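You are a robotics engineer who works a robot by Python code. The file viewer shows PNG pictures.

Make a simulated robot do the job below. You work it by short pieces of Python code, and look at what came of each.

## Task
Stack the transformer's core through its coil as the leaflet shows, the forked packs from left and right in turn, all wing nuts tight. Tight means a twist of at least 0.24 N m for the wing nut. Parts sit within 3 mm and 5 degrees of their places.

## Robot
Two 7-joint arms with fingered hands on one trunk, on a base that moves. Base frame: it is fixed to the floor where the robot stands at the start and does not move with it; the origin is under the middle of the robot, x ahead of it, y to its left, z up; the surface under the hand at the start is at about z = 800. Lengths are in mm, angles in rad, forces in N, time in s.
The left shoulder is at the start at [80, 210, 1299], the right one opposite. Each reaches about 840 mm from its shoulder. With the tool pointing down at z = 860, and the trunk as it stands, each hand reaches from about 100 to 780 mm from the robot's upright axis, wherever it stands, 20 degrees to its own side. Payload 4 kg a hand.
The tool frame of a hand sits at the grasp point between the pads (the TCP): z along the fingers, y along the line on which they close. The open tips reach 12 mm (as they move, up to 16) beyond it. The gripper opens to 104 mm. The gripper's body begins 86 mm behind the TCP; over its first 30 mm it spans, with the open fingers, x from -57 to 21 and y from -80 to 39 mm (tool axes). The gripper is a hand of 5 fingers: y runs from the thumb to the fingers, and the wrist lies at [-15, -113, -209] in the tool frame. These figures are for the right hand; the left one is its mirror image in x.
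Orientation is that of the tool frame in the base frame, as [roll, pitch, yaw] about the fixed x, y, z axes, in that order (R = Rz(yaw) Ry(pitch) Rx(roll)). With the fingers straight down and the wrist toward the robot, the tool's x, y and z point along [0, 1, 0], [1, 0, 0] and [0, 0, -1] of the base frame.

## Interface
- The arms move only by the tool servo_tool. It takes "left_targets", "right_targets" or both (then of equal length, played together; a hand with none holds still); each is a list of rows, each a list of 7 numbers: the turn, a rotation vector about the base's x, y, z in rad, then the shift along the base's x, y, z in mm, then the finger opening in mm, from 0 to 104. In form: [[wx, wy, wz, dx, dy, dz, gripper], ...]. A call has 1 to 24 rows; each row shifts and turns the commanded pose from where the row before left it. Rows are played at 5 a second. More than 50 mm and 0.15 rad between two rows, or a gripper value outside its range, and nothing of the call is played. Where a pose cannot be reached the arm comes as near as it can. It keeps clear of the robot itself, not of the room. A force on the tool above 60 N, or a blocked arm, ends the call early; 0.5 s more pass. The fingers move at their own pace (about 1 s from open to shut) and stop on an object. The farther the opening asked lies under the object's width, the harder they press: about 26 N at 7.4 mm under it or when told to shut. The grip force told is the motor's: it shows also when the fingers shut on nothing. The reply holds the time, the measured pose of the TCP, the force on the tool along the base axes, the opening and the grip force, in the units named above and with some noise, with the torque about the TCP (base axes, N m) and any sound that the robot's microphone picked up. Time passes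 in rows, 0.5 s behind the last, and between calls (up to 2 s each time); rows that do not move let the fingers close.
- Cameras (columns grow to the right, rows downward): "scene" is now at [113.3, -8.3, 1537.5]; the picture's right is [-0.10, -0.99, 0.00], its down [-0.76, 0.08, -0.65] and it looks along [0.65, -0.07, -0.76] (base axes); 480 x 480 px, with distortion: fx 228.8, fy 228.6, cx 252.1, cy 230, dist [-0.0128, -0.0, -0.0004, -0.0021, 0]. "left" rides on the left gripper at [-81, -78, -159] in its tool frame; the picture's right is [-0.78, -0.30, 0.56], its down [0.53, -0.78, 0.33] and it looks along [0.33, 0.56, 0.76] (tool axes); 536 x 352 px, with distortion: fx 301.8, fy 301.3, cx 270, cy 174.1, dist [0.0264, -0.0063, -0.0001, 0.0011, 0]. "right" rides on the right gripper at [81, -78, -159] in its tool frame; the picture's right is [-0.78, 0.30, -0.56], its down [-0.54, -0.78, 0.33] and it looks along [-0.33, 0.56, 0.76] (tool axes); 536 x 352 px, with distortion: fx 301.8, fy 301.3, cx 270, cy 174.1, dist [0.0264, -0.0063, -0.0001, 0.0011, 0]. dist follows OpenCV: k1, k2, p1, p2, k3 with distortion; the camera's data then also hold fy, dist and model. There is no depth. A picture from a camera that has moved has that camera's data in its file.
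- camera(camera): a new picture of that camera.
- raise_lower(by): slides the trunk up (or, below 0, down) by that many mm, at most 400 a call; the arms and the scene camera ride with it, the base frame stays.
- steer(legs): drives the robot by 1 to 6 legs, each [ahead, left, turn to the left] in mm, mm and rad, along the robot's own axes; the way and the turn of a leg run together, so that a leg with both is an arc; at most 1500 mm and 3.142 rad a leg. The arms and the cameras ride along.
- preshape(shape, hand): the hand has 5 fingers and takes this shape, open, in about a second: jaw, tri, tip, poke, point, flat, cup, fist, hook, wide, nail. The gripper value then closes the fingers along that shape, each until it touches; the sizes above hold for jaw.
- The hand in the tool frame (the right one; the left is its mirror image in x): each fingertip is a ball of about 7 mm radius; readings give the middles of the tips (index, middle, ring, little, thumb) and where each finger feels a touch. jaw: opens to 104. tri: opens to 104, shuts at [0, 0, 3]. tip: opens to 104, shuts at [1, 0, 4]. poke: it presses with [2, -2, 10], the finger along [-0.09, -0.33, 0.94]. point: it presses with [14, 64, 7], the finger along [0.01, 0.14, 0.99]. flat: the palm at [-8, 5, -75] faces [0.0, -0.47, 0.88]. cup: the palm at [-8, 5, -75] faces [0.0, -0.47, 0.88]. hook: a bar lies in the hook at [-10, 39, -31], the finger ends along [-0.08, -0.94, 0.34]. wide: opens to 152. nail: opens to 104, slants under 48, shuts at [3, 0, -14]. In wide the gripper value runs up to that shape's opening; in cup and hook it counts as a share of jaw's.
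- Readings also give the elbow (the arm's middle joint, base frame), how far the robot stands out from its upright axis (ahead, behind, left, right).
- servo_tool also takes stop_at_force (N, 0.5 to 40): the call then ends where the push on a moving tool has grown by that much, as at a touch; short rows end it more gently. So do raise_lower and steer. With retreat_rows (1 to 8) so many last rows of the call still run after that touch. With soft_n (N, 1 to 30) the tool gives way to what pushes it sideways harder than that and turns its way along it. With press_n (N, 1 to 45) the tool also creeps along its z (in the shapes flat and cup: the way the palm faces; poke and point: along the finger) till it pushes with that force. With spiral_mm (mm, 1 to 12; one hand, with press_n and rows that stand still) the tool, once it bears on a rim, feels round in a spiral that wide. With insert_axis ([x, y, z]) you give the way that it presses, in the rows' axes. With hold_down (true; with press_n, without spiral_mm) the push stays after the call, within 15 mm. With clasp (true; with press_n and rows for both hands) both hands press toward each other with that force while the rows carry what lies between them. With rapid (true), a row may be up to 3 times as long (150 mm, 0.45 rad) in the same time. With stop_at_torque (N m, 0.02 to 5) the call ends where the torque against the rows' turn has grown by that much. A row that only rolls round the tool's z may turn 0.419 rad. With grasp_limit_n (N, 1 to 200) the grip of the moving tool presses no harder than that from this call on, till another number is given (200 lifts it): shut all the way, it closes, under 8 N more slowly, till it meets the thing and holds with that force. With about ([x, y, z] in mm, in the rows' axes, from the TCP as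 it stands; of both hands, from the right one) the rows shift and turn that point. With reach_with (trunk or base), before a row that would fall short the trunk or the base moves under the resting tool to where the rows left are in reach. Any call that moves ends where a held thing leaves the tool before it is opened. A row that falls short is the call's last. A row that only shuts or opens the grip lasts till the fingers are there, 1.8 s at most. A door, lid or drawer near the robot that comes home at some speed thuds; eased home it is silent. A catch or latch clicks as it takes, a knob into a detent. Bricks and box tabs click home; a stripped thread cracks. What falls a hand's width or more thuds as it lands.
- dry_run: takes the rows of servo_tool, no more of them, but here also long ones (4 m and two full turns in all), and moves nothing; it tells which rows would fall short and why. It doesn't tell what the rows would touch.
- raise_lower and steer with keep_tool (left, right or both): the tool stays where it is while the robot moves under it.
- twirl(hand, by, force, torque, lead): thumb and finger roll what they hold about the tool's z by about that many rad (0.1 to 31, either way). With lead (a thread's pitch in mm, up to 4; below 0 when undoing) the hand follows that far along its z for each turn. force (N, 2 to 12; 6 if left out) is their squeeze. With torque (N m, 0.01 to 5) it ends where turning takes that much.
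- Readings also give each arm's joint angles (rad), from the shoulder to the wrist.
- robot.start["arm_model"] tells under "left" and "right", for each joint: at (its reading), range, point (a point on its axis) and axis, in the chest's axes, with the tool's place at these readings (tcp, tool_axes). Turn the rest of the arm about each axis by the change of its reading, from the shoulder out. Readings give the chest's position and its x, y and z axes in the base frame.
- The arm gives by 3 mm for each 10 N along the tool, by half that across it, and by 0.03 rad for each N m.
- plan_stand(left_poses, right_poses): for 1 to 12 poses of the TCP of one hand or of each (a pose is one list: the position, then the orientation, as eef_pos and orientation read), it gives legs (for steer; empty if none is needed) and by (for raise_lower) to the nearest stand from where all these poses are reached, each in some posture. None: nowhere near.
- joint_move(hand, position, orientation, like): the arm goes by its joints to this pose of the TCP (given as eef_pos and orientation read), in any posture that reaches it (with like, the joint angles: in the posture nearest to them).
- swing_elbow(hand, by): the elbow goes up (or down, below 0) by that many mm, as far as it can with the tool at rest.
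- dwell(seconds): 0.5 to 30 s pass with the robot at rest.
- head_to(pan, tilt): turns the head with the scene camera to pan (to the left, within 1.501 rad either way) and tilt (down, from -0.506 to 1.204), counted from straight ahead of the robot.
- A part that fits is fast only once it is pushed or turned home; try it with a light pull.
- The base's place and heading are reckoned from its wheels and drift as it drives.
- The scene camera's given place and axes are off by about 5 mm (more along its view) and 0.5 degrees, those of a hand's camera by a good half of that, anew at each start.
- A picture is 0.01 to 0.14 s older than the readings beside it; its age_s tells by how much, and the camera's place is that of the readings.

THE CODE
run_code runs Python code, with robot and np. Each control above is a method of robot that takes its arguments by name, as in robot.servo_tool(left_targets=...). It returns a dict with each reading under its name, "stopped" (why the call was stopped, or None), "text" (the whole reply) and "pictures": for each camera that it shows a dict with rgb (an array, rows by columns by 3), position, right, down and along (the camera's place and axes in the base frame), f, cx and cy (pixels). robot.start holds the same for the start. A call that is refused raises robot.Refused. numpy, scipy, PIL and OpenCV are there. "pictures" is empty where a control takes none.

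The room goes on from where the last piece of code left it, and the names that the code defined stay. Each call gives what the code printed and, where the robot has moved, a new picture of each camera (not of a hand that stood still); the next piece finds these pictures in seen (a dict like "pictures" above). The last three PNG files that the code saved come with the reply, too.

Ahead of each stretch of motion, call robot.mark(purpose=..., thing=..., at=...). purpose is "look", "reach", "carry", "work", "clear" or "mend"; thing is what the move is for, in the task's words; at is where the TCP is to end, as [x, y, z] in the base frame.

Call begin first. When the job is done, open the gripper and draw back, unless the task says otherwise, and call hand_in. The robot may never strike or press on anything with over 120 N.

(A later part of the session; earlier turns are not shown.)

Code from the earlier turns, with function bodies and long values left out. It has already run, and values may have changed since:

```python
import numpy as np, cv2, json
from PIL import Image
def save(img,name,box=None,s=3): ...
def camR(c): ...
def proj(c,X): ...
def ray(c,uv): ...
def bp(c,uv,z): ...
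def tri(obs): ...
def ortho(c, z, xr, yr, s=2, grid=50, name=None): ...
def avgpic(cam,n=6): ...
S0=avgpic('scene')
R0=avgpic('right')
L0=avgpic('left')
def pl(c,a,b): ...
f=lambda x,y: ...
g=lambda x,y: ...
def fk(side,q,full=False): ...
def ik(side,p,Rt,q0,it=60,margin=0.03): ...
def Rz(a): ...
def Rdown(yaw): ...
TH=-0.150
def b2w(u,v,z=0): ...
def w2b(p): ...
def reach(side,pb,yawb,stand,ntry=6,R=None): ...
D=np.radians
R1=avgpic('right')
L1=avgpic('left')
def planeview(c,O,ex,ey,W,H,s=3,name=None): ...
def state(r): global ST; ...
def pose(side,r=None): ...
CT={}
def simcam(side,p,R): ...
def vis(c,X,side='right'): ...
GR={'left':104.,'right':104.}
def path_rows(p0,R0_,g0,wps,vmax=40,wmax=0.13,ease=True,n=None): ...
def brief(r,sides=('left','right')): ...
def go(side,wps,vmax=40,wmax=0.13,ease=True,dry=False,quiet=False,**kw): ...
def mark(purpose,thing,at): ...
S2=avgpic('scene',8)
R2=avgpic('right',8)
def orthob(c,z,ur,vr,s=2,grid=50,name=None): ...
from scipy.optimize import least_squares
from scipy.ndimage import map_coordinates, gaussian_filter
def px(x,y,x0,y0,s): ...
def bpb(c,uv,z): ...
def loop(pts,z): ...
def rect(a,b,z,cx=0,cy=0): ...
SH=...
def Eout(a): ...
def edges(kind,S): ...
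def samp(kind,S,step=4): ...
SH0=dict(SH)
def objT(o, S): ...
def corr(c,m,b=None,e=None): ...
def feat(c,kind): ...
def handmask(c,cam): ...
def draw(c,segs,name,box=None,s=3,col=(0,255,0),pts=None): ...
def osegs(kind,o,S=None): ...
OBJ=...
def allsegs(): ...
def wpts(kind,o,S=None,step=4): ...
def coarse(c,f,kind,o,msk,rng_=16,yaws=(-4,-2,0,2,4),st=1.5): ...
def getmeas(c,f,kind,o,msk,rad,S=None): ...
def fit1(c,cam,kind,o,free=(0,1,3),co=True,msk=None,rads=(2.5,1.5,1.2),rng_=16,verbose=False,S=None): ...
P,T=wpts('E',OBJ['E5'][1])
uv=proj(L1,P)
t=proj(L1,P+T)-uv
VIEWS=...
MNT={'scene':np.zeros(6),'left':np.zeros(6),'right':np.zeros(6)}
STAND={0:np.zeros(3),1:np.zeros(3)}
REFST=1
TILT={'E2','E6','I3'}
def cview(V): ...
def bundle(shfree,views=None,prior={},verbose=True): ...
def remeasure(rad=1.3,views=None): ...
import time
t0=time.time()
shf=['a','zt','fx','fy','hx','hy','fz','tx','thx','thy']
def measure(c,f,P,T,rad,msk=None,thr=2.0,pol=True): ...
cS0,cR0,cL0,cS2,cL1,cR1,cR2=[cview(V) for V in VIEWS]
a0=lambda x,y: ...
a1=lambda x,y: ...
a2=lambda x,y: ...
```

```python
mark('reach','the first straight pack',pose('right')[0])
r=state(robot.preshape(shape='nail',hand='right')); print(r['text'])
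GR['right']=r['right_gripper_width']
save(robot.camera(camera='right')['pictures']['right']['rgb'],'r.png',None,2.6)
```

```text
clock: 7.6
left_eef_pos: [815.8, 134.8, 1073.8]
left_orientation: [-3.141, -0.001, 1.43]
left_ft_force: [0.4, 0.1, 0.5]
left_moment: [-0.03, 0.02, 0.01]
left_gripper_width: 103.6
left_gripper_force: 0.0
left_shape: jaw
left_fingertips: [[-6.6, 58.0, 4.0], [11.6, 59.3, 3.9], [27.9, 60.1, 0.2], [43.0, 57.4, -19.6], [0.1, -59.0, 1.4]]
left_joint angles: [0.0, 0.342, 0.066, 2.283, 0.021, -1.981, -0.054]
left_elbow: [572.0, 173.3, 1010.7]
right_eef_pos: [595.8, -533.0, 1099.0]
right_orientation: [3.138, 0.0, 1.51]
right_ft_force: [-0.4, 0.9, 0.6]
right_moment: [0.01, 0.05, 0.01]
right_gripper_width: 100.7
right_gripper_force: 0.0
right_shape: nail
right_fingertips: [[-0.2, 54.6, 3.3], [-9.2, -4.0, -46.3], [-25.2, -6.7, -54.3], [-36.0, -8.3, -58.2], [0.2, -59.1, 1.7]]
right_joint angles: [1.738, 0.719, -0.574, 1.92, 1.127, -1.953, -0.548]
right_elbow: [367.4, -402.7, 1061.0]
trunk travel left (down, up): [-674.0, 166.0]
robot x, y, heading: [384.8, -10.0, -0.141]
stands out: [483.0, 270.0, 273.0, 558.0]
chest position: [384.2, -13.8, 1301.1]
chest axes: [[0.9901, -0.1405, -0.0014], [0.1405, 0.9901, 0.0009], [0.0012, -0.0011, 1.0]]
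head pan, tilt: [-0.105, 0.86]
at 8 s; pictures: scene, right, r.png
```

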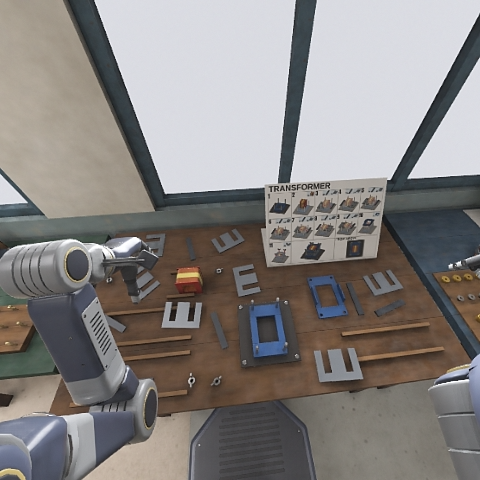

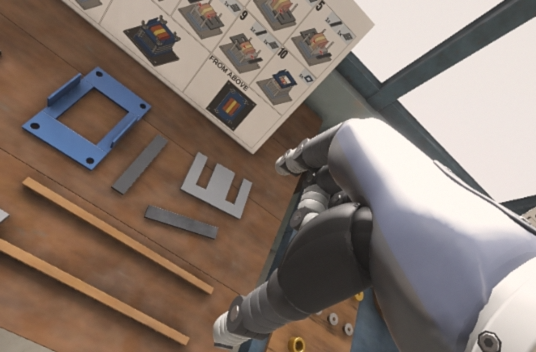

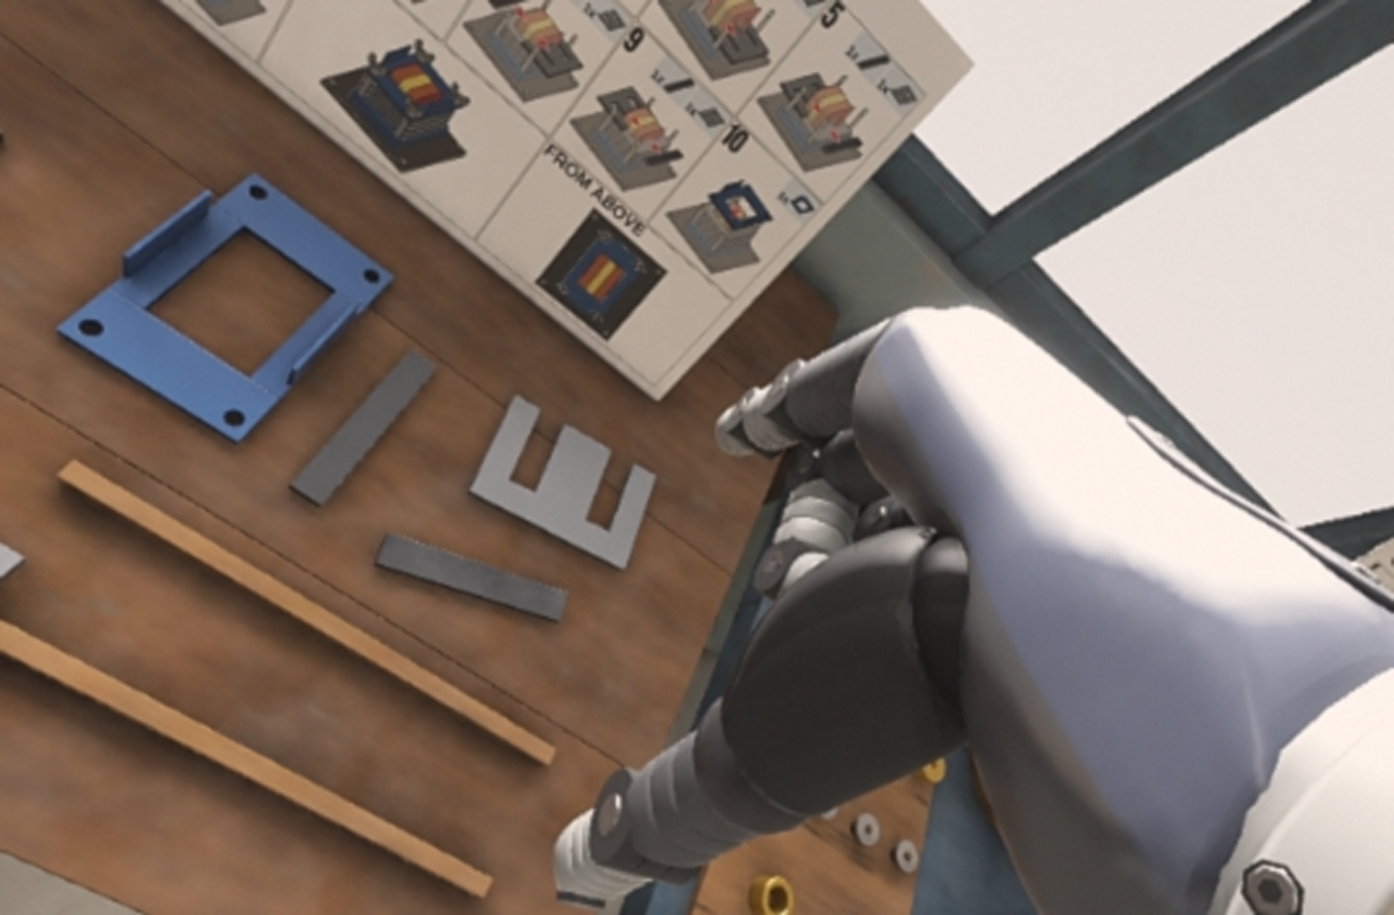

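```python
SH['t']=6.; SH['zt']-=1.5; SH['fz']+=1.5; SH['tz']+=1.5
tp=b2w(171.5,245,925)
mark('reach','the coil',b2w(171.5,245,873))
r=go('left',[(b2w(165,248,980),Rdown(TH+D(-1)),84),(tp,Rdown(TH+D(-1)),84)])
print(r['left_fingertips'])
```

```text
left p [912.6  73.3 925.1] bench [171.66 246.72 925.1 ] yaw -0.79 zaxis [ 0.  0. -1.] F [-0.8, 0.3, 0.3] M [-0.02, 0.01, 0.01] w 82.1 gf 0.0
t 10.1 stopped: None ["left joints allow a turn about the tool's z of: [3.316, -3.142]"]
[[-6.2, 48.5, 3.8], [10.3, 49.3, 4.8], [27.6, 49.9, 0.2], [42.2, 48.9, -15.1], [-0.1, -50.2, 3.3]]
at 10 s; pictures: scene, left
```

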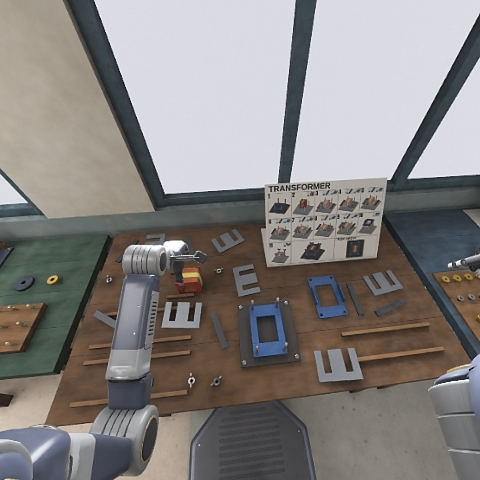

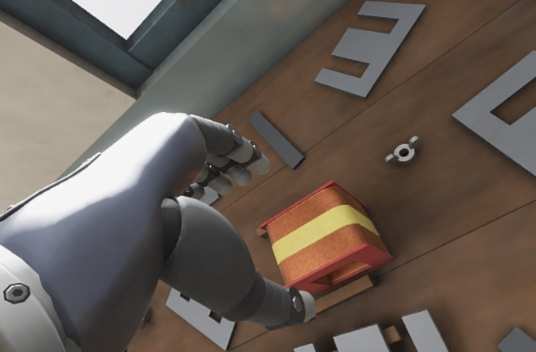

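```python
SH.update(cx=27.5,cy=37.,ch=80.,wy=20.,w0=18.,w1=62.)
SH0.update({k:SH[k] for k in ('cx','cy','ch','wy','w0','w1')})
_edges0=edges
def edges(kind,S):
    if kind=='C':   # axis along local x; near face at -x
        a,b,h=S['cx'],S['cy'],S['ch']
        return [((a,-b,h),(a,b,h)),((-a,b,h),(-a,-b,h)),((-a,-b,h),(-a,-b,0)),((-a,b,0),(-a,b,h)),((-a,-b,0),(-a,b,0)),
                ((-a,-S['wy'],S['w1']),(-a,S['wy'],S['w1'])),((-a,S['wy'],S['w0']),(-a,-S['wy'],S['w0'])),((-a,-S['wy'],S['w0']),(-a,-S['wy'],S['w1'])),((-a,S['wy'],S['w1']),(-a,S['wy'],S['w0']))]
    return _edges0(kind,S)
def addview(cam,objs,st=None,n=4,rng_=8,msk=None):
    V=dict(c=avgpic(cam,n),cam=cam,st=CURST if st is None else st,objs=objs.split(),e=np.zeros(6),m={})
    if msk is not None: V['mask']=msk
    c=cview(V)
    for k in V['objs']:
        kind,o=OBJ[k]; o2,mm,e=fit1(c,cam,kind,o,rng_=rng_,msk=msk); V['m'][k]=mm
        print(k,(o2-o)[:2],np.degrees(o2[3]-o[3]).round(2),len(mm[0]),e.round(2))
    VIEWS.append(V); return V
CURST=1
V=addview('left','E1 E5 I4')
S3v=addview('scene','E1 E2 E5 E6 E7 I1 I2 I6 I7 F T')
remeasure(1.5,VIEWS[:-2]); bundle(shf)
def tips(side,r=None):
    r=r or ST; p,R=pose(side,r); return np.array(r[side+'_fingertips'])@R.T+p
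def drawtips(im,c,side,box,s,r=None):
    x0,y0=(box[:2] if box else (0,0))
    for X in tips(side,r):
        q=(proj(c,X)-[x0,y0]+.5)*s-.5; rad=7*c['f']/((X-c['position'])@c['along'])*s
        cv2.circle(im,(int(q[0]),int(q[1])),int(rad),(255,0,255),1,cv2.LINE_AA)
    return im
OBJ_C=np.array([171.5,245,0,D(-1),0,0])
c=cview(V); box=(200,110,440,340)
Image.fromarray(drawtips(draw(c,osegs('C',OBJ_C),None,box,6),c,'left',box,6)).save('l.png')
```

```text
E1 [ 0.72 -1.22] 0.02 56 0.02
E5 [ 0.95 -1.12] -0.08 138 0.07
I4 [ 0.9  -1.04] -0.0 64 0.06
E1 [-0.37 -0.22] 0.0 147 0.08
E2 [-0.21 -0.45] 0.01 147 0.11
E5 [-0.2 -0.3] 0.05 147 0.05
E6 [-0.56 -0.5 ] -0.0 147 0.1
E7 [-0.81 -0.57] 0.13 147 0.05
I1 [-0.26 -0.08] 0.07 64 0.09
I2 [-5.83 -0.09] 5.14 24 0.2
I6 [-0.32 -0.17] -0.06 64 0.13
I7 [-0.8  -0.81] -0.57 64 0.13
F [-0.44 -0.23] 0.08 184 0.11
T [-0.39 -0.31] 0.05 111 0.12
scene [ 1.37  2.1  11.96] [-0.56 -0.02  0.08]
left [-0.49  2.44 -0.79] [ 0.15 -0.2   0.13]
right [ 2.24 -0.64 -2.94] [ 0.19  0.   -0.16]
sd [2.13 2.07 2.15 2.01 2.04 2.   1.99 1.98 1.97]
{0: (array([2.93, 8.24]), np.float64(0.74)), 1: (array([0., 0.]), np.float64(0.0))}
{'a': (np.float64(19.04), np.float64(0.04)), 'zt': (np.float64(801.0), np.float64(2.22)), 'fx': (np.float64(72.42), np.float64(0.21)), 'fy': (np.float64(47.67), np.float64(0.15)), 'hx': (np.float64(37.94), np.float64(0.17)), 'hy': (np.float64(28.6), np.float64(0.13)), 'fz': (np.float64(24.71), np.float64(0.73)), 'tx': (np.float64(72.19), np.float64(0.18)), 'thx': (np.float64(38.74), np.float64(0.15)), 'thy': (np.float64(29.55), np.float64(0.11))}
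scene 0 [ 0.02  0.34 -0.17]  E1 0.13 E2 0.07 E3 0.07 E4 0.12 E5 0.07 E6 0.10 I1 0.08 I2 0.16 I3 0.07 I4 0.08 I5 0.13 F 0.12 T 0.08
right 0 [ 0.11 -0.28  0.62]  E1 0.11 E2 0.08 E5 0.11 E6 0.06 I1 0.07 F 0.05 T 0.08
left 0 [0.06 0.31 0.05]  E2 0.09 E3 0.10 I1 0.04 I2 0.09 I3 0.03
scene 1 [ 0.02 -0.17  0.16]  E1 0.08 E2 0.11 E5 0.06 E6 0.09 E7 0.05 I1 0.09 I4 0.11 I6 0.11 I7 0.11 F 0.09 T 0.12
left 1 [ 0.16 -0.66 -0.19]  E1 0.04 E2 0.07 E3 0.06 E4 0.07 E5 0.06 I1 0.06 I4 0.08
right 1 [-0.42  0.21 -0.2 ]  E1 0.05 E5 0.07
right 1 [ 0.4   0.05 -0.53]  E7 0.06 I6 0.05 I7 0.13 T 0.04
left 1 [-0.24  0.46  0.1 ]  E1 0.03 E5 0.05 I4 0.06
scene 1 [-0.02 -0.14  0.18]  E1 0.08 E2 0.11 E5 0.05 E6 0.10 E7 0.05 I1 0.10 I2 1.44 I6 0.12 I7 0.14 F 0.10 T 0.12
at 10 s; pictures: l.png
```

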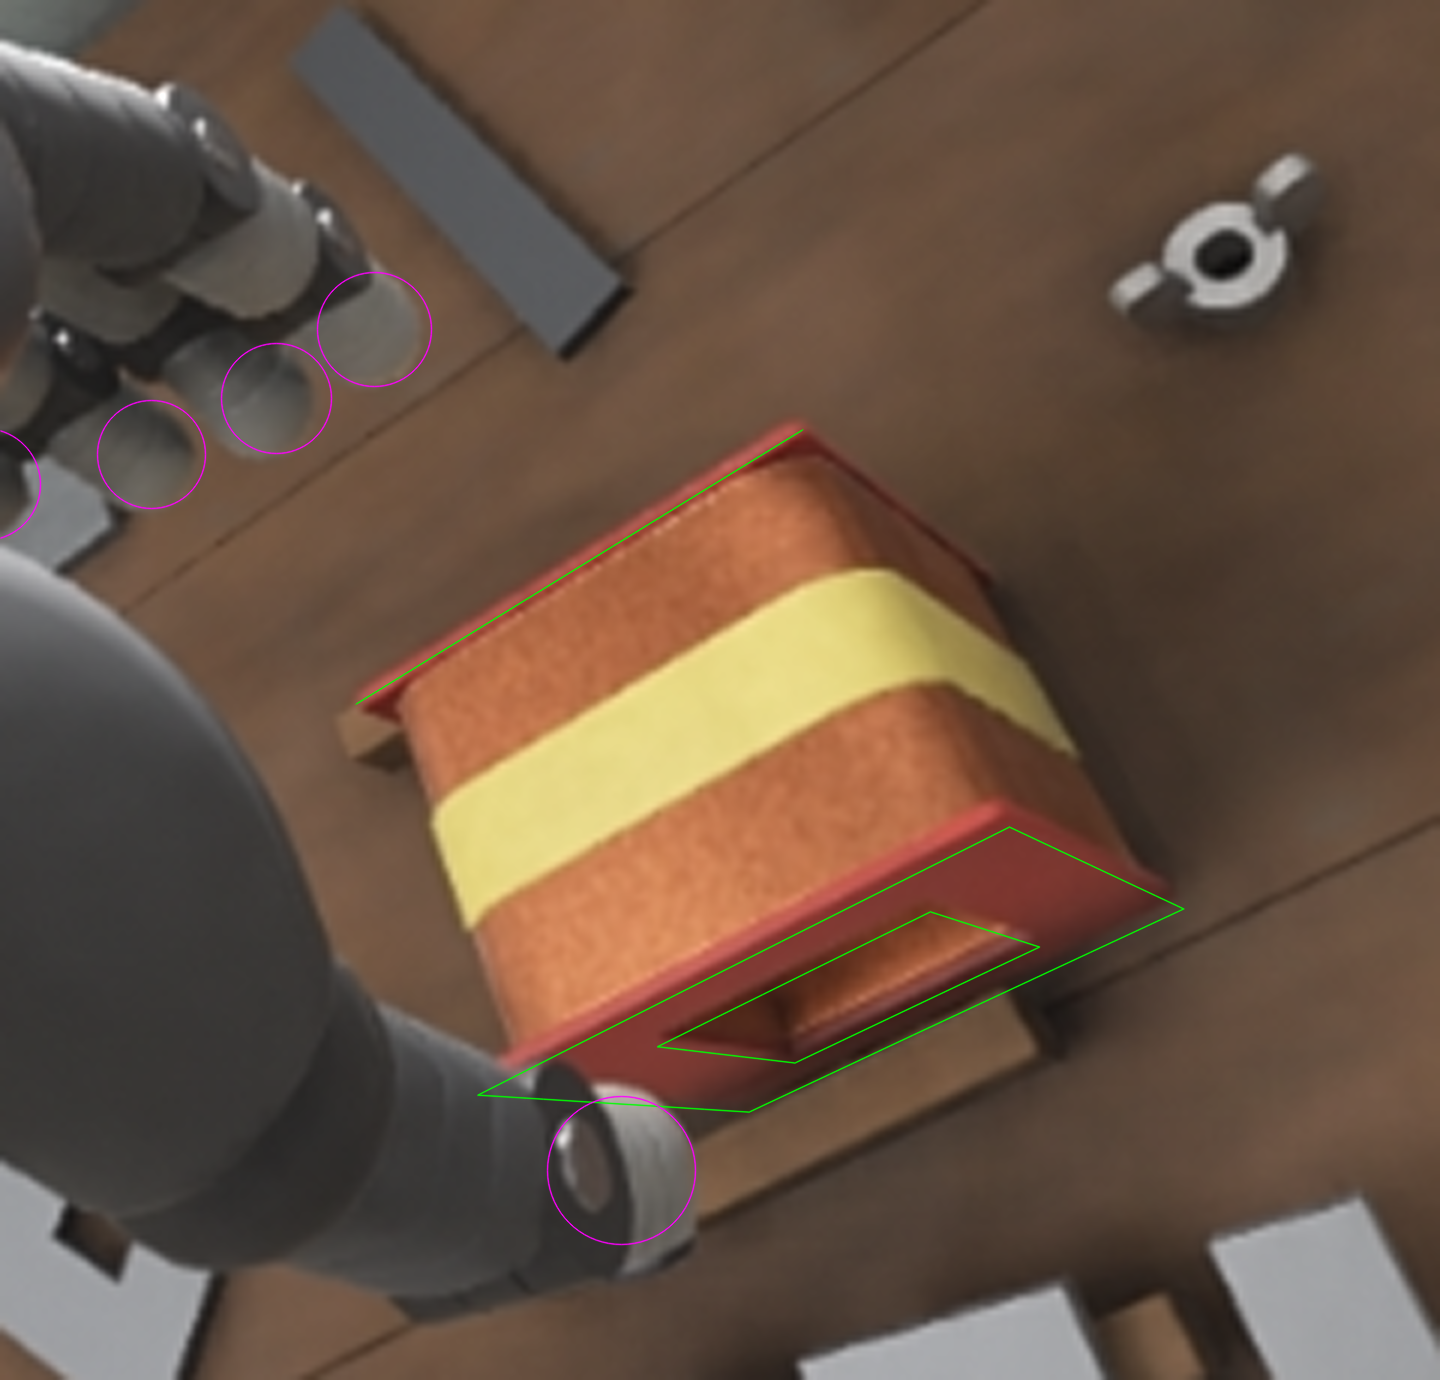

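```python
S3v['objs'].remove('I2'); del S3v['m']['I2']
cS0,cR0,cL0,cS2,cL1,cR1,cR2,cL2=[cview(V) for V in VIEWS[:8]]
b1=lambda x,y:px(x,y,310,95,10); b2=lambda x,y:px(x,y,200,110,6)
obs=[(cR0,a0(572,16),(-1,1,'ch')),(cR0,a0(750,179),(-1,-1,'ch')),(cR0,a0(700,312),(-1,-1,0)),(cR0,a0(848,120),(1,-1,'ch')),
     (cL1,b1(362,1022),(-1,1,'ch')),(cL1,b1(908,708),(-1,-1,'ch')),(cL1,b1(1040,903),(-1,-1,0)),(cL1,b1(186,682),(1,1,'ch')),(cL1,b1(684,370),(1,-1,'ch')),
     (cL2,b2(798,421),(1,-1,'ch')),(cL2,b2(353,697),(1,1,'ch')),(cL2,b2(1005,812),(-1,-1,'ch')),(cL2,b2(1174,893),(-1,-1,0)),(cL2,b2(997,577),(1,-1,0))]
def cres(x):
    R,t=objT([x[0],x[1],0,x[2],0,0],SH)
    return np.concatenate([proj(c,R@np.array([a*x[3],b*x[4],x[5] if h else 0])+t)-uv for c,uv,(a,b,h) in obs])
sol=least_squares(cres,[172,245,0,27,37,80]); print(sol.x,np.degrees(sol.x[2]),sol.fun)
```

```text
[173.13 245.03  -0.01  27.46  36.97  79.02] -0.45496288936167883 [-0.36 -0.69 -0.14  0.58 -0.26  1.44 -0.33  0.51 -0.39 -0.83 -0.03 -0.41 -0.22  0.42  0.2  -0.16 -0.12  0.21 -0.2   0.02  0.44  0.22 -0.11 -0.26  0.47  0.28
 -0.71 -0.21]
at 10 s; pictures: none, as the robot has not moved
```

```python
SH['ch']=79.; SH['w0']=17.5; SH['w1']=61.5
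mark('reach','the coil',b2w(173.1,245,873))
Rg=Rdown(TH+D(-0.5))
r=go('left',[(b2w(173.1,245,895),Rg,76),(b2w(173.1,245,873),Rg,76)],vmax=18)
r=state(robot.servo_tool(left_targets=[[0,0,0,0,0,0,45]])); GR['left']=45; brief(r,('left',)); print(r['text'])
```

```text
left p [911.3  70.6 873. ] bench [170.78 243.86 873.  ] yaw -0.85 zaxis [-0. -0. -1.] F [0.4, -1.2, -0.6] M [0.01, 0.02, -0.02] w 77.5 gf 0.1
t 11.6 stopped: None ["left joints allow a turn about the tool's z of: [3.142, -2.967]"]
left p [911.7  70.4 873. ] bench [171.2  243.72 873.  ] yaw -0.91 zaxis [-0. -0. -1.] F [2.2, 1.1, 0.4] M [0.0, -0.02, -0.05] w 46.5 gf 9.8
t 13.1 stopped: None ['left_mean force: [0.77, 0.04, -0.19]', 'left_touch: [[-5.7, 28.1, 3.4], [11.0, 27.3, 4.9], [27.6, 27.1, 0.0], -, [-0.3, -27.9, 3.0]]', 'right_mean force: [0.11, 0.09, -0.09]', "left joints allow a turn about the tool's z of: [3.142, -2.967]"]
clock: 13.1
left_eef_pos: [911.7, 70.4, 873.0]
left_orientation: [-3.138, 0.004, 1.405]
left_ft_force: [2.2, 1.1, 0.4]
left_mean force: [0.77, 0.04, -0.19]
left_moment: [0.0, -0.02, -0.05]
left_gripper_width: 46.5
left_gripper_force: 9.8
left_shape: jaw
left_fingertips: [[-5.8, 32.3, 4.0], [11.0, 32.0, 4.4], [27.9, 32.3, 0.2], [42.3, 27.3, -12.3], [0.6, -33.5, 3.7]]
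left_touch: [[-5.7, 28.1, 3.4], [11.0, 27.3, 4.9], [27.6, 27.1, 0.0], -, [-0.3, -27.9, 3.0]]
left_joint angles: [-0.098, 0.164, -0.007, 1.609, -0.047, -1.131, 0.089]
left_elbow: [519.2, 179.7, 998.9]
right_eef_pos: [596.2, -533.0, 1098.8]
right_orientation: [3.14, -0.004, 1.512]
right_ft_force: [0.3, -0.3, 0.3]
right_mean force: [0.11, 0.09, -0.09]
right_moment: [0.0, 0.0, -0.01]
right_gripper_width: 103.5
right_gripper_force: 0.0
right_shape: nail
right_fingertips: [[-0.5, 58.4, 2.5], [-9.2, -3.7, -46.6], [-25.8, -6.6, -55.2], [-35.8, -7.8, -62.4], [0.2, -60.2, 3.1]]
right_joint angles: [1.74, 0.719, -0.574, 1.92, 1.129, -1.955, -0.55]
right_elbow: [367.4, -402.7, 1061.0]
left joints allow a turn about the tool's z of: [3.142, -2.967]
trunk travel left (down, up): [-674.0, 166.0]
robot x, y, heading: [384.9, -10.0, -0.141]
stands out: [578.0, 270.0, 279.0, 559.0]
chest position: [386.1, -13.6, 1301.2]
chest axes: [[0.9901, -0.1405, -0.0019], [0.1405, 0.9901, 0.001], [0.0017, -0.0013, 1.0]]
head pan, tilt: [-0.105, 0.86]
at 13 s; pictures: scene, left
```

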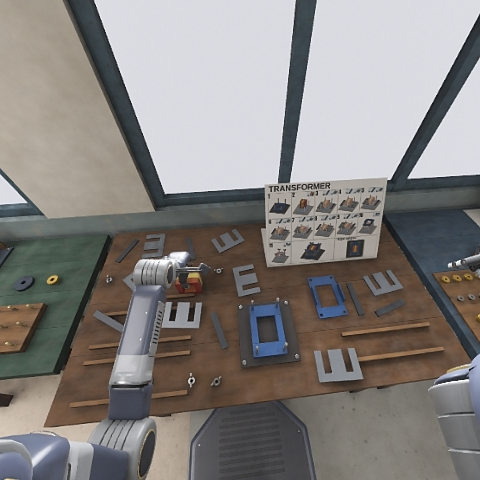

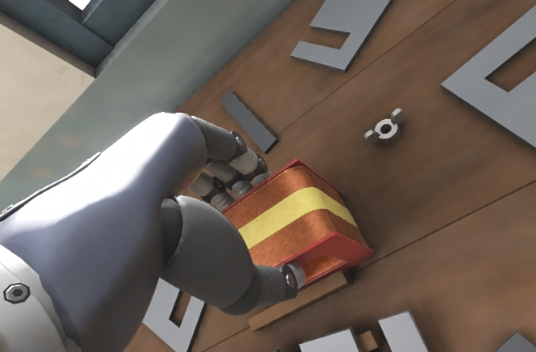

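```python
r=state(robot.servo_tool(left_targets=[[0,0,0,0,0,0,30]])); GR['left']=30; brief(r,('left',)); print(r['left_fingertips'])
fo=OBJ['F'][1]; FY=TH+fo[3]
def f2w(u,v,z): return b2w(fo[0],fo[1],0)+Rz(FY)@np.array([u,v,z])
def w2f(p): return Rz(-FY)@(np.array(p,float)-b2w(fo[0],fo[1],0))
p,R=pose('left')
wps=[(p+[0,0,30],R,30),(p+[-8,-15,60],Rz(D(-5))@R,30),(f2w(15,80,935),Rdown(FY+D(-80)),30),(f2w(0,0,925),Rdown(FY+D(-90)),30),(f2w(0,0,911),Rdown(FY+D(-90)),30)]
go('left',wps,vmax=28,dry=True)
mark('carry','the coil',f2w(0,0,879))
r=go('left',wps,vmax=28); print(r['left_fingertips'],r.get('left_touch'))
```

```text
left p [911.4  70.4 872.9] bench [170.9  243.68 872.9 ] yaw -0.91 zaxis [-0. -0. -1.] F [1.8, 0.5, -0.6] M [-0.01, -0.02, -0.08] w 45.8 gf 26.1
t 13.7 stopped: None ['left_mean force: [2.04, 0.24, -0.28]', 'left_touch: [[-4.8, 28.2, 3.0], [11.3, 27.9, 4.2], [28.1, 27.1, -0.9], -, [0.1, -27.6, 3.8]]', 'right_mean force: [-0.23, -0.01, 0.16]', "left joints allow a turn about the tool's z of: [3.142, -2.967]"]
[[-5.2, 32.3, 4.5], [11.0, 32.0, 4.4], [27.9, 32.3, 0.2], [42.4, 26.4, -12.0], [0.5, -31.6, 3.5]]
17 every row is in reach
left fingertips at the last pose, as now bent (base frame): [[699.0, -169.0, 906.0], [715.0, -171.0, 906.0], [732.0, -173.0, 910.0], [746.0, -169.0, 922.0], [713.0, -106.0, 907.0]]
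left p [ 707.8 -138.3  908.9] bench [  0.78   6.89 908.9 ] yaw -89.37 zaxis [-0.01 -0.   -1.  ] F [0.6, 0.6, -8.7] M [-0.02, 0.0, -0.01] w 42.5 gf 26.1
t 17.6 stopped: None ['left_touch: [[-6.9, 27.5, 3.9], [11.4, 27.3, 3.0], [27.0, 27.1, 1.0], -, [0.8, -28.8, 3.3]]', "left joints allow a turn about the tool's z of: [2.793, -2.269]"]
[[-6.4, 31.1, 3.6], [11.0, 32.0, 4.4], [27.8, 32.2, -0.4], [42.4, 26.4, -12.0], [0.6, -33.4, 3.2]] [[-6.9, 27.5, 3.9], [11.4, 27.3, 3.0], [27.0, 27.1, 1.0], None, [0.8, -28.8, 3.3]]
at 18 s; pictures: scene, left
```

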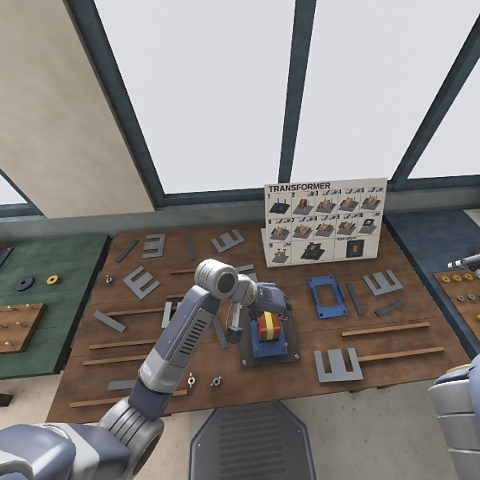

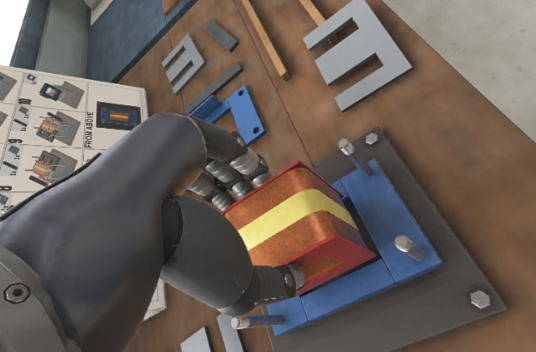

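```python
def polymask(polys,shape=(352,536)):
    m=np.zeros(shape,np.uint8)
    for p in polys: cv2.fillPoly(m,[np.array(p,np.int32)],1)
    return m
mk=polymask([[(0,215),(60,185),(160,108),(200,110),(250,145),(272,168),(302,156),(358,208),(380,258),(305,300),(290,305),(245,318),(165,275),(150,352),(0,352)],[(225,312),(290,312),(290,332),(225,332)],[(392,232),(408,232),(430,260),(412,264)],[(336,135),(352,135),(374,176),(360,180)]])
V=addview('left','F E6 E7 I7',msk=mk)
S4v=addview('scene','E3 E4 E5 E6 E7 I3 I4 I5 I6 I7 T')
bundle(shf,verbose=False); remeasure(1.5); bundle(shf)
for k,(kind,o) in OBJ.items(): print(k,np.array(o[:3]),np.degrees(o[3:]))
c=cview(V); box=(210,120,460,345)
oc=np.array([0.8,6.9,36,D(-89.5),0,0])
Image.fromarray(drawtips(draw(c,osegs('C',oc)+osegs(*OBJ['F']),None,box,6),c,'left',box,6)).save('l.png')
save(c['rgb'],'r.png',box,6)
```

```text
F [ 2.25 -2.98] 0.0 67 0.14
E6 [ 3.26 -4.14] 0.12 141 0.27
E7 [ 5.26 -5.95] 0.17 147 0.15
I7 [ 4.53 -5.09] 0.27 64 0.22
E3 [0.26 0.02] -0.23 147 0.03
E4 [ 0.26 -0.26] 0.38 147 0.09
E5 [-0.1  -0.22] 0.15 147 0.05
E6 [-0.45 -0.11] -0.08 147 0.09
E7 [-0.42 -0.22] 0.05 147 0.05
I3 [0.5  0.03] -0.31 64 0.08
I4 [ 0.82 -0.11] -0.21 64 0.1
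I5 [16937.06 -8426.01] -2.52 0 nan
I6 [ 0.77 -0.05] 0.11 63 0.11
I7 [-0.26 -0.23] -0.32 64 0.09
T [-0.32 -0.15] 0.11 112 0.11
scene [ 3.79  1.66 12.59] [-0.54 -0.    0.1 ]
left [ 1.23  1.07 -1.52] [ 0.17 -0.26  0.08]
right [ 3.81  0.35 -2.24] [ 0.21  0.   -0.14]
sd [0.9  1.53 1.68 1.2  0.89 1.56 1.41 1.14 1.63]
{0: (array([3.08, 8.12]), np.float64(0.74)), 1: (array([0., 0.]), np.float64(0.0))}
{'a': (np.float64(19.02), np.float64(0.04)), 'zt': (np.float64(801.43), np.float64(2.17)), 'fx': (np.float64(72.34), np.float64(0.2)), 'fy': (np.float64(47.5), np.float64(0.14)), 'hx': (np.float64(37.8), np.float64(0.15)), 'hy': (np.float64(28.52), np.float64(0.13)), 'fz': (np.float64(25.82), np.float64(0.6)), 'tx': (np.float64(72.09), np.float64(0.17)), 'thx': (np.float64(38.75), np.float64(0.14)), 'thy': (np.float64(29.54), np.float64(0.1))}
scene 0 [ 0.    0.21 -0.2 ]  E1 0.13 E2 0.07 E3 0.06 E4 0.12 E5 0.07 E6 0.08 I1 0.09 I2 0.16 I3 0.05 I4 0.08 I5 0.14 F 0.13 T 0.08
right 0 [ 0.19 -0.19  0.51]  E1 0.11 E2 0.08 E5 0.11 E6 0.07 I1 0.08 F 0.06 T 0.09
left 0 [-0.09  0.26 -0.04]  E2 0.09 E3 0.10 I1 0.03 I2 0.09 I3 0.03
scene 1 [ 0.03 -0.14  0.1 ]  E1 0.08 E2 0.11 E5 0.06 E6 0.09 E7 0.05 I1 0.08 I4 0.10 I6 0.11 I7 0.11 F 0.09 T 0.12
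left 1 [ 0.19 -0.76 -0.19]  E1 0.04 E2 0.07 E3 0.06 E4 0.06 E5 0.06 I1 0.06 I4 0.08
right 1 [-0.43  0.26 -0.14]  E1 0.05 E5 0.07
right 1 [ 0.39 -0.06 -0.46]  E7 0.06 I6 0.05 I7 0.13 T 0.05
left 1 [-0.39  0.39 -0.06]  E1 0.03 E5 0.05 I4 0.07
scene 1 [ 0.02 -0.1   0.07]  E1 0.07 E2 0.11 E5 0.05 E6 0.10 E7 0.05 I1 0.09 I6 0.13 I7 0.14 F 0.10 T 0.12
left 1 [0.34 0.16 0.23]  F 0.16 E6 0.06 E7 0.08 I7 0.17
scene 1 [0.   0.06 0.21]  E3 0.04 E4 0.10 E5 0.05 E6 0.09 E7 0.05 I3 0.07 I4 0.14 I5 0.11 I6 0.10 I7 0.11 T 0.11
E1 [177.2   73.29   0.  ] [-81.77   0.     0.  ]
E2 [ 53.21 264.31   5.52] [ -5.95   1.24 -12.94]
E3 [191.63 432.63   0.  ] [-44.5   0.    0. ]
E4 [365.98 386.06   0.  ] [91.95  0.    0.  ]
E5 [346.52 105.21   0.  ] [27.5  0.   0. ]
E6 [-128.7  -175.59    7.8 ] [-3.46 -8.57 -0.31]
E7 [ 104.17 -425.52    0.  ] [8.88 0.   0.  ]
I1 [ 18.19 149.67   0.  ] [19.27  0.    0.  ]
I2 [-100.78  381.2     0.  ] [89.56  0.    0.  ]
I3 [ 71.55 482.64   9.9 ] [ 59.32 -11.45  -7.32]
I4 [337.48 260.71   0.  ] [15.15  0.    0.  ]
I5 [321.82 518.06   0.  ] [-26.14   0.     0.  ]
I6 [  76.59 -302.34    0.  ] [0.2 0.  0. ]
I7 [  33.93 -405.73    0.  ] [-74.17   0.     0.  ]
F [0.25 4.85 0.  ] [0.42 0.   0.  ]
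T [  94.77 -210.54    0.  ] [1.37 0.   0.  ]
at 18 s; pictures: l.png, r.png
```

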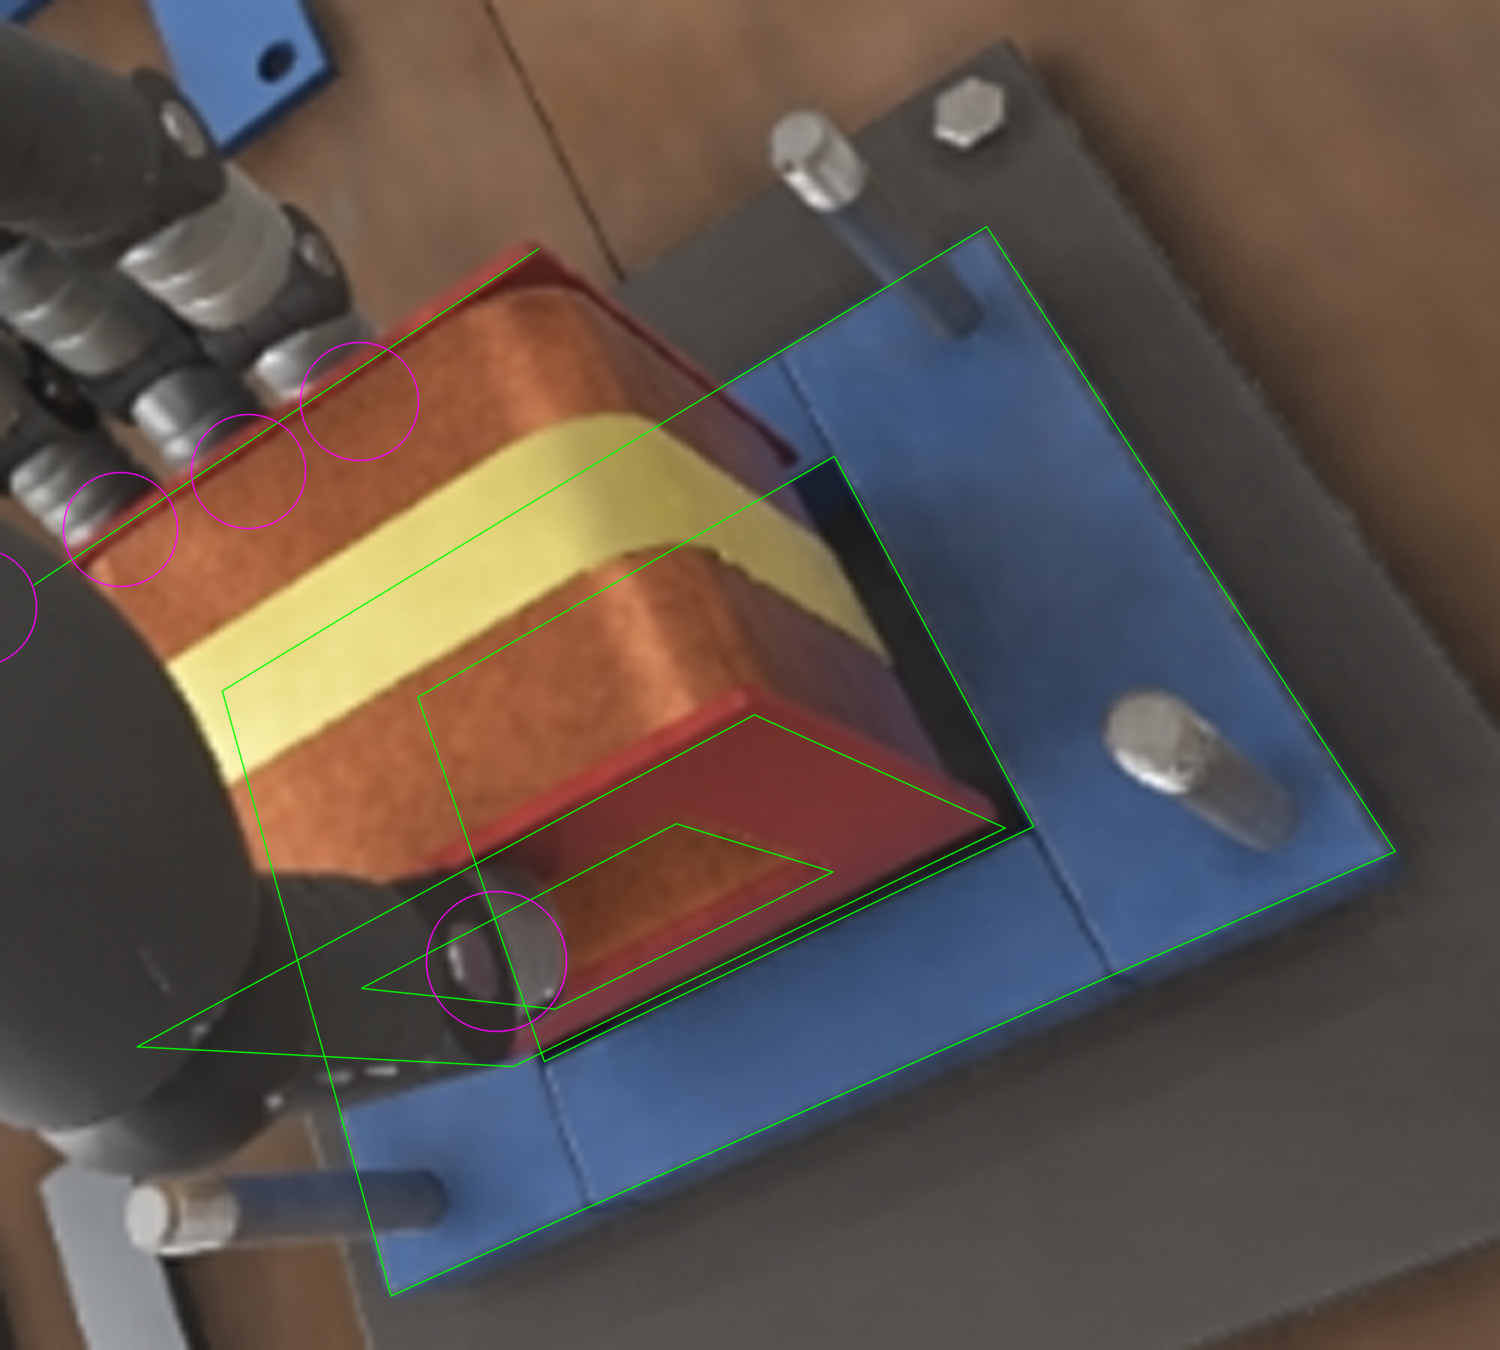

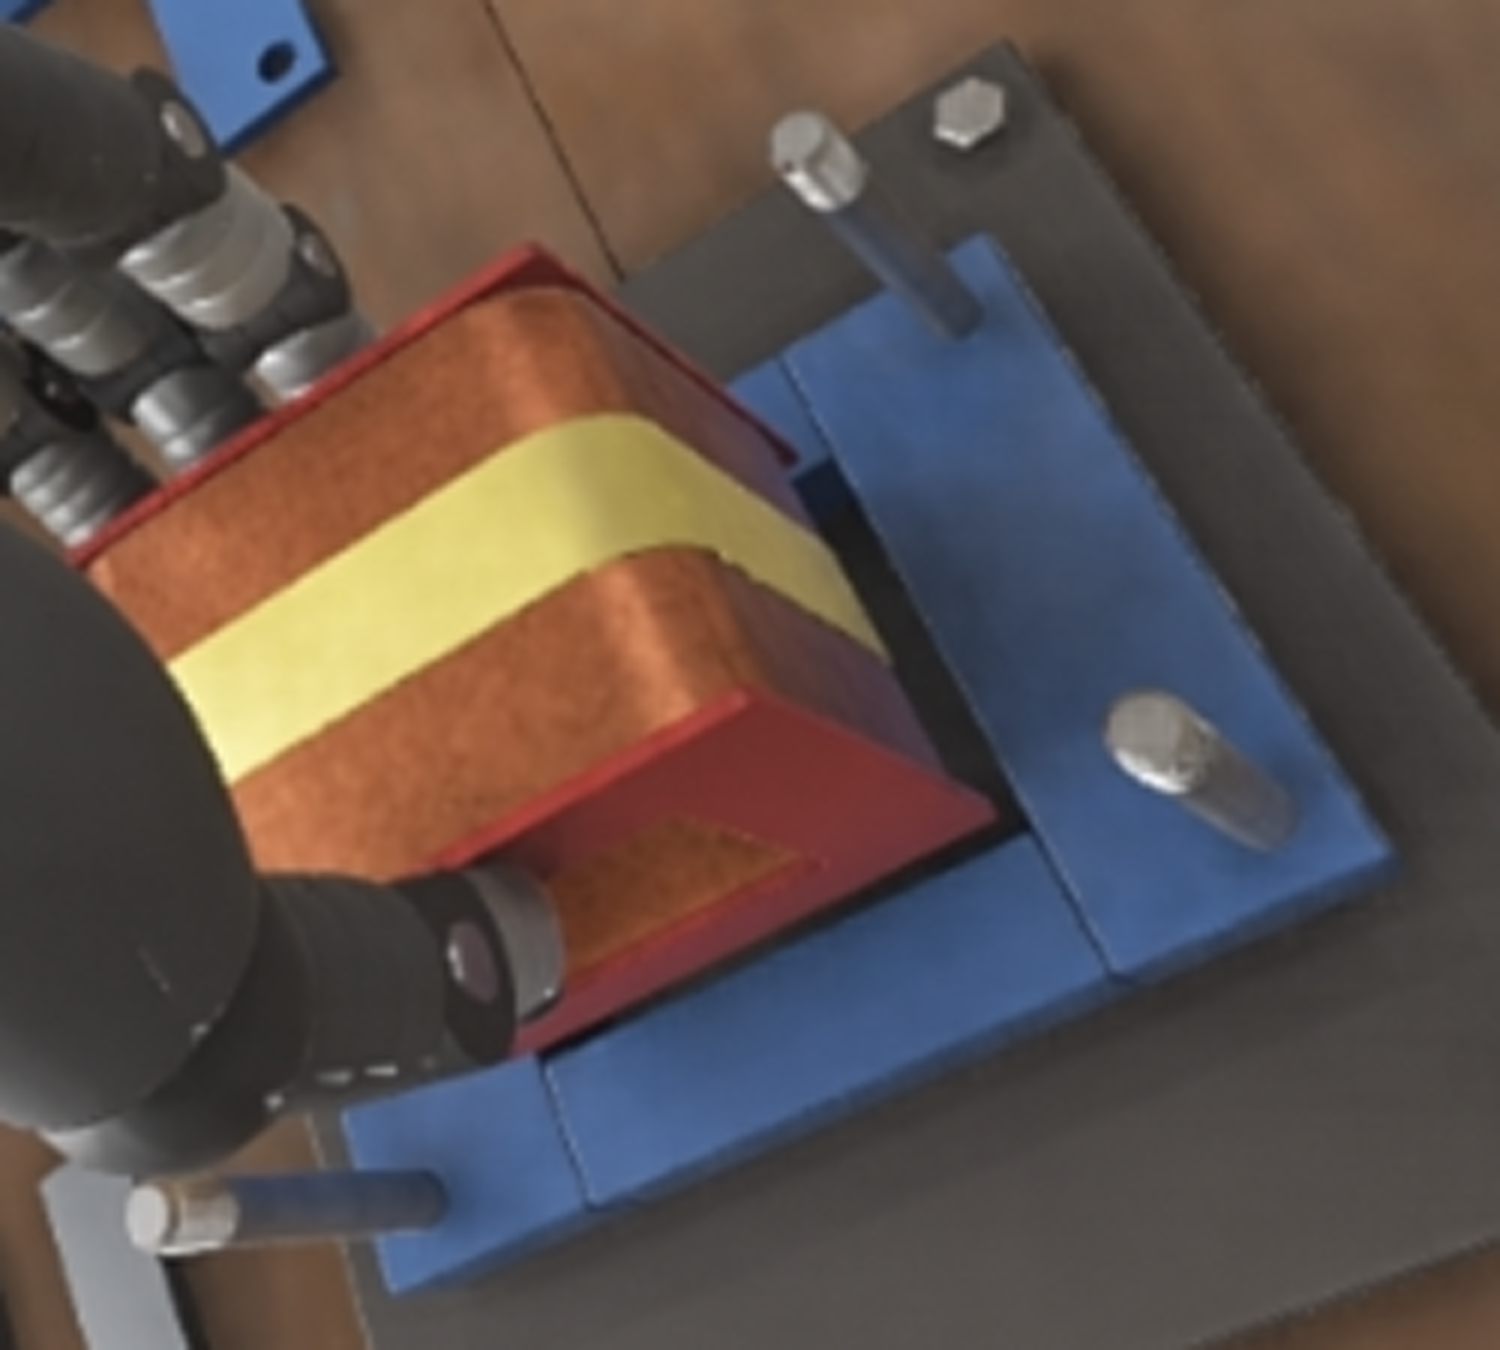

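```python
b3=lambda x,y:px(x,y,210,120,6)
a,b,h=27.46,36.97,79.
pobs=[(b3(533,240),(a,-b,h)),(b3(799,462),(a,-b,0)),(b3(751,701),(-a,-b,h)),(b3(998,814),(-a,-b,0))]
lobs=[(b3(66,549),(a,-b,h),(a,b,h)),(b3(450,868),(-a,-b,h),(-a,b,h)),(b3(560,1037),(-a,-b,0),(-a,b,0))]
def pres(x,c,pobs,lobs):
    R,t=objT(x,SH); out=[proj(c,R@np.array(X)+t)-uv for uv,X in pobs]
    for uv,A,B_ in lobs:
        A_=proj(c,R@np.array(A)+t); B2=proj(c,R@np.array(B_)+t); d=(B2-A_)/np.linalg.norm(B2-A_); e=np.array(uv)-A_
        out.append([d[0]*e[1]-d[1]*e[0]])
    return np.concatenate(out)
sol=least_squares(lambda x:np.r_[pres(x,c,pobs,lobs)/.25,(x[2]-36)/1.,x[4:]/.02],oc); oc=sol.x
print(oc[:3],np.degrees(oc[3:]),sol.fun)
p,R=pose('left'); pc=c['position']; print('tcp by camera',w2b(V['c']['position']-R@np.array([-81,-78,-159.])),w2b(p))
```

```text
[ 1.5   6.19 36.7 ] [-88.92   0.66   0.  ] [-0.04  0.18 -0.27 -4.77  0.58 -0.7  -1.18  4.14  2.63 -1.31  0.06  0.7   0.57  0.  ]
tcp by camera [  1.19   6.04 911.94] [  0.78   6.89 908.9 ]
at 18 s; pictures: none, as the robot has not moved
```

```python
def nomCT(side):
    s=-1 if side=='left' else 1
    return np.array([81.*s,-78,-159])
Ms=[camR(L0)@pose('left',robot.start)[1],CT['left'][1]]
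print(Ms)
print('seen',seen['left']['position'],V['c']['position'])
r=state(robot.dwell(seconds=0.5)); brief(r)
for s in ('left','right'):
    c_=robot.camera(camera=s)['pictures'][s]; p,R=pose(s); print(s,c_['position'],R.T@(c_['position']-p),camR(c_)@R)
```

```text
[array([[-0.78, -0.3 ,  0.56],
       [ 0.54, -0.78,  0.33],
       [ 0.33,  0.56,  0.76]]), array([[-0.78, -0.3 ,  0.56],
       [ 0.53, -0.78,  0.33],
       [ 0.33,  0.55,  0.76]])]
seen [ 639.4  -50.1 1070.9] [ 639.4  -50.1 1070.9]
left p [ 707.8 -138.3  909.1] bench [  0.78   6.89 909.1 ] yaw -89.37 zaxis [-0.01 -0.   -1.  ] F [0.5, -0.2, -8.9] M [0.01, 0.0, -0.03] w 42.5 gf 25.7
right p [ 596.2 -533.1 1098.7] bench [ -50.57 -400.15 1098.7 ] yaw 5.23 zaxis [ 0.  0. -1.] F [0.8, -0.1, 0.6] M [0.0, -0.01, 0.0] w 103.6 gf 0.1
t 18.1 stopped: None ['left_mean force: [-0.27, -0.12, -8.21]', 'left_touch: [[-5.8, 26.7, 3.8], [11.2, 25.9, 4.4], [26.7, 26.4, -0.1], -, [0.8, -28.3, 3.2]]', 'right_mean force: [0.37, 0.06, -0.07]']
left [ 639.3  -50.1 1071. ] [ -80.71  -77.12 -161.93] [[-0.78 -0.29  0.56]
 [ 0.53 -0.78  0.33]
 [ 0.33  0.55  0.76]]
right [ 523.2 -447.5 1256.5] [  81.79  -77.65 -157.6 ] [[-0.78  0.29 -0.56]
 [-0.53 -0.78  0.33]
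 [-0.34  0.56  0.76]]
at 18 s; pictures: scene
```

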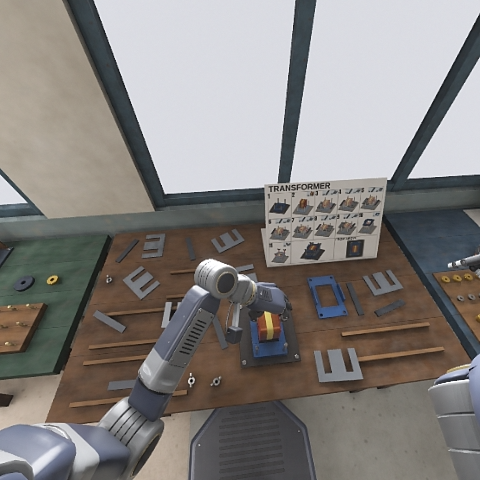

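```python
pobs=[(b3(533,240),(a,-b,h)),(b3(799,464),(a-2.5,-b,0)),(b3(751,701),(-a,-b,h)),(b3(998,814),(-a,-b,0))]
sol=least_squares(lambda x:np.r_[pres(x,c,pobs,lobs)/.25,(x[2]-36)/1.5,x[4:]/.02],oc); oc=sol.x
print(oc[:3],np.degrees(oc[3:]),sol.fun)
print(np.sqrt(np.diag(np.linalg.inv(sol.jac.T@sol.jac))))
R_,t_=objT(oc,SH)
segs=osegs('C',oc)+[(R_@np.array([a,-b,h])+t_,R_@np.array([a,-b,0])+t_)]
draw(c,segs+osegs(*OBJ['F']),'l.png',(280,145,400,305),9);
```

```text
[ 1.33  5.95 37.56] [-88.71   0.65  -0.5 ] [-2.37 -1.18  2.59  0.52  1.43 -0.42 -1.9   1.1   1.61  0.19 -1.43  1.04  0.57 -0.44]
[0.16 0.18 0.39 0.   0.   0.  ]
at 18 s; pictures: l.png
```

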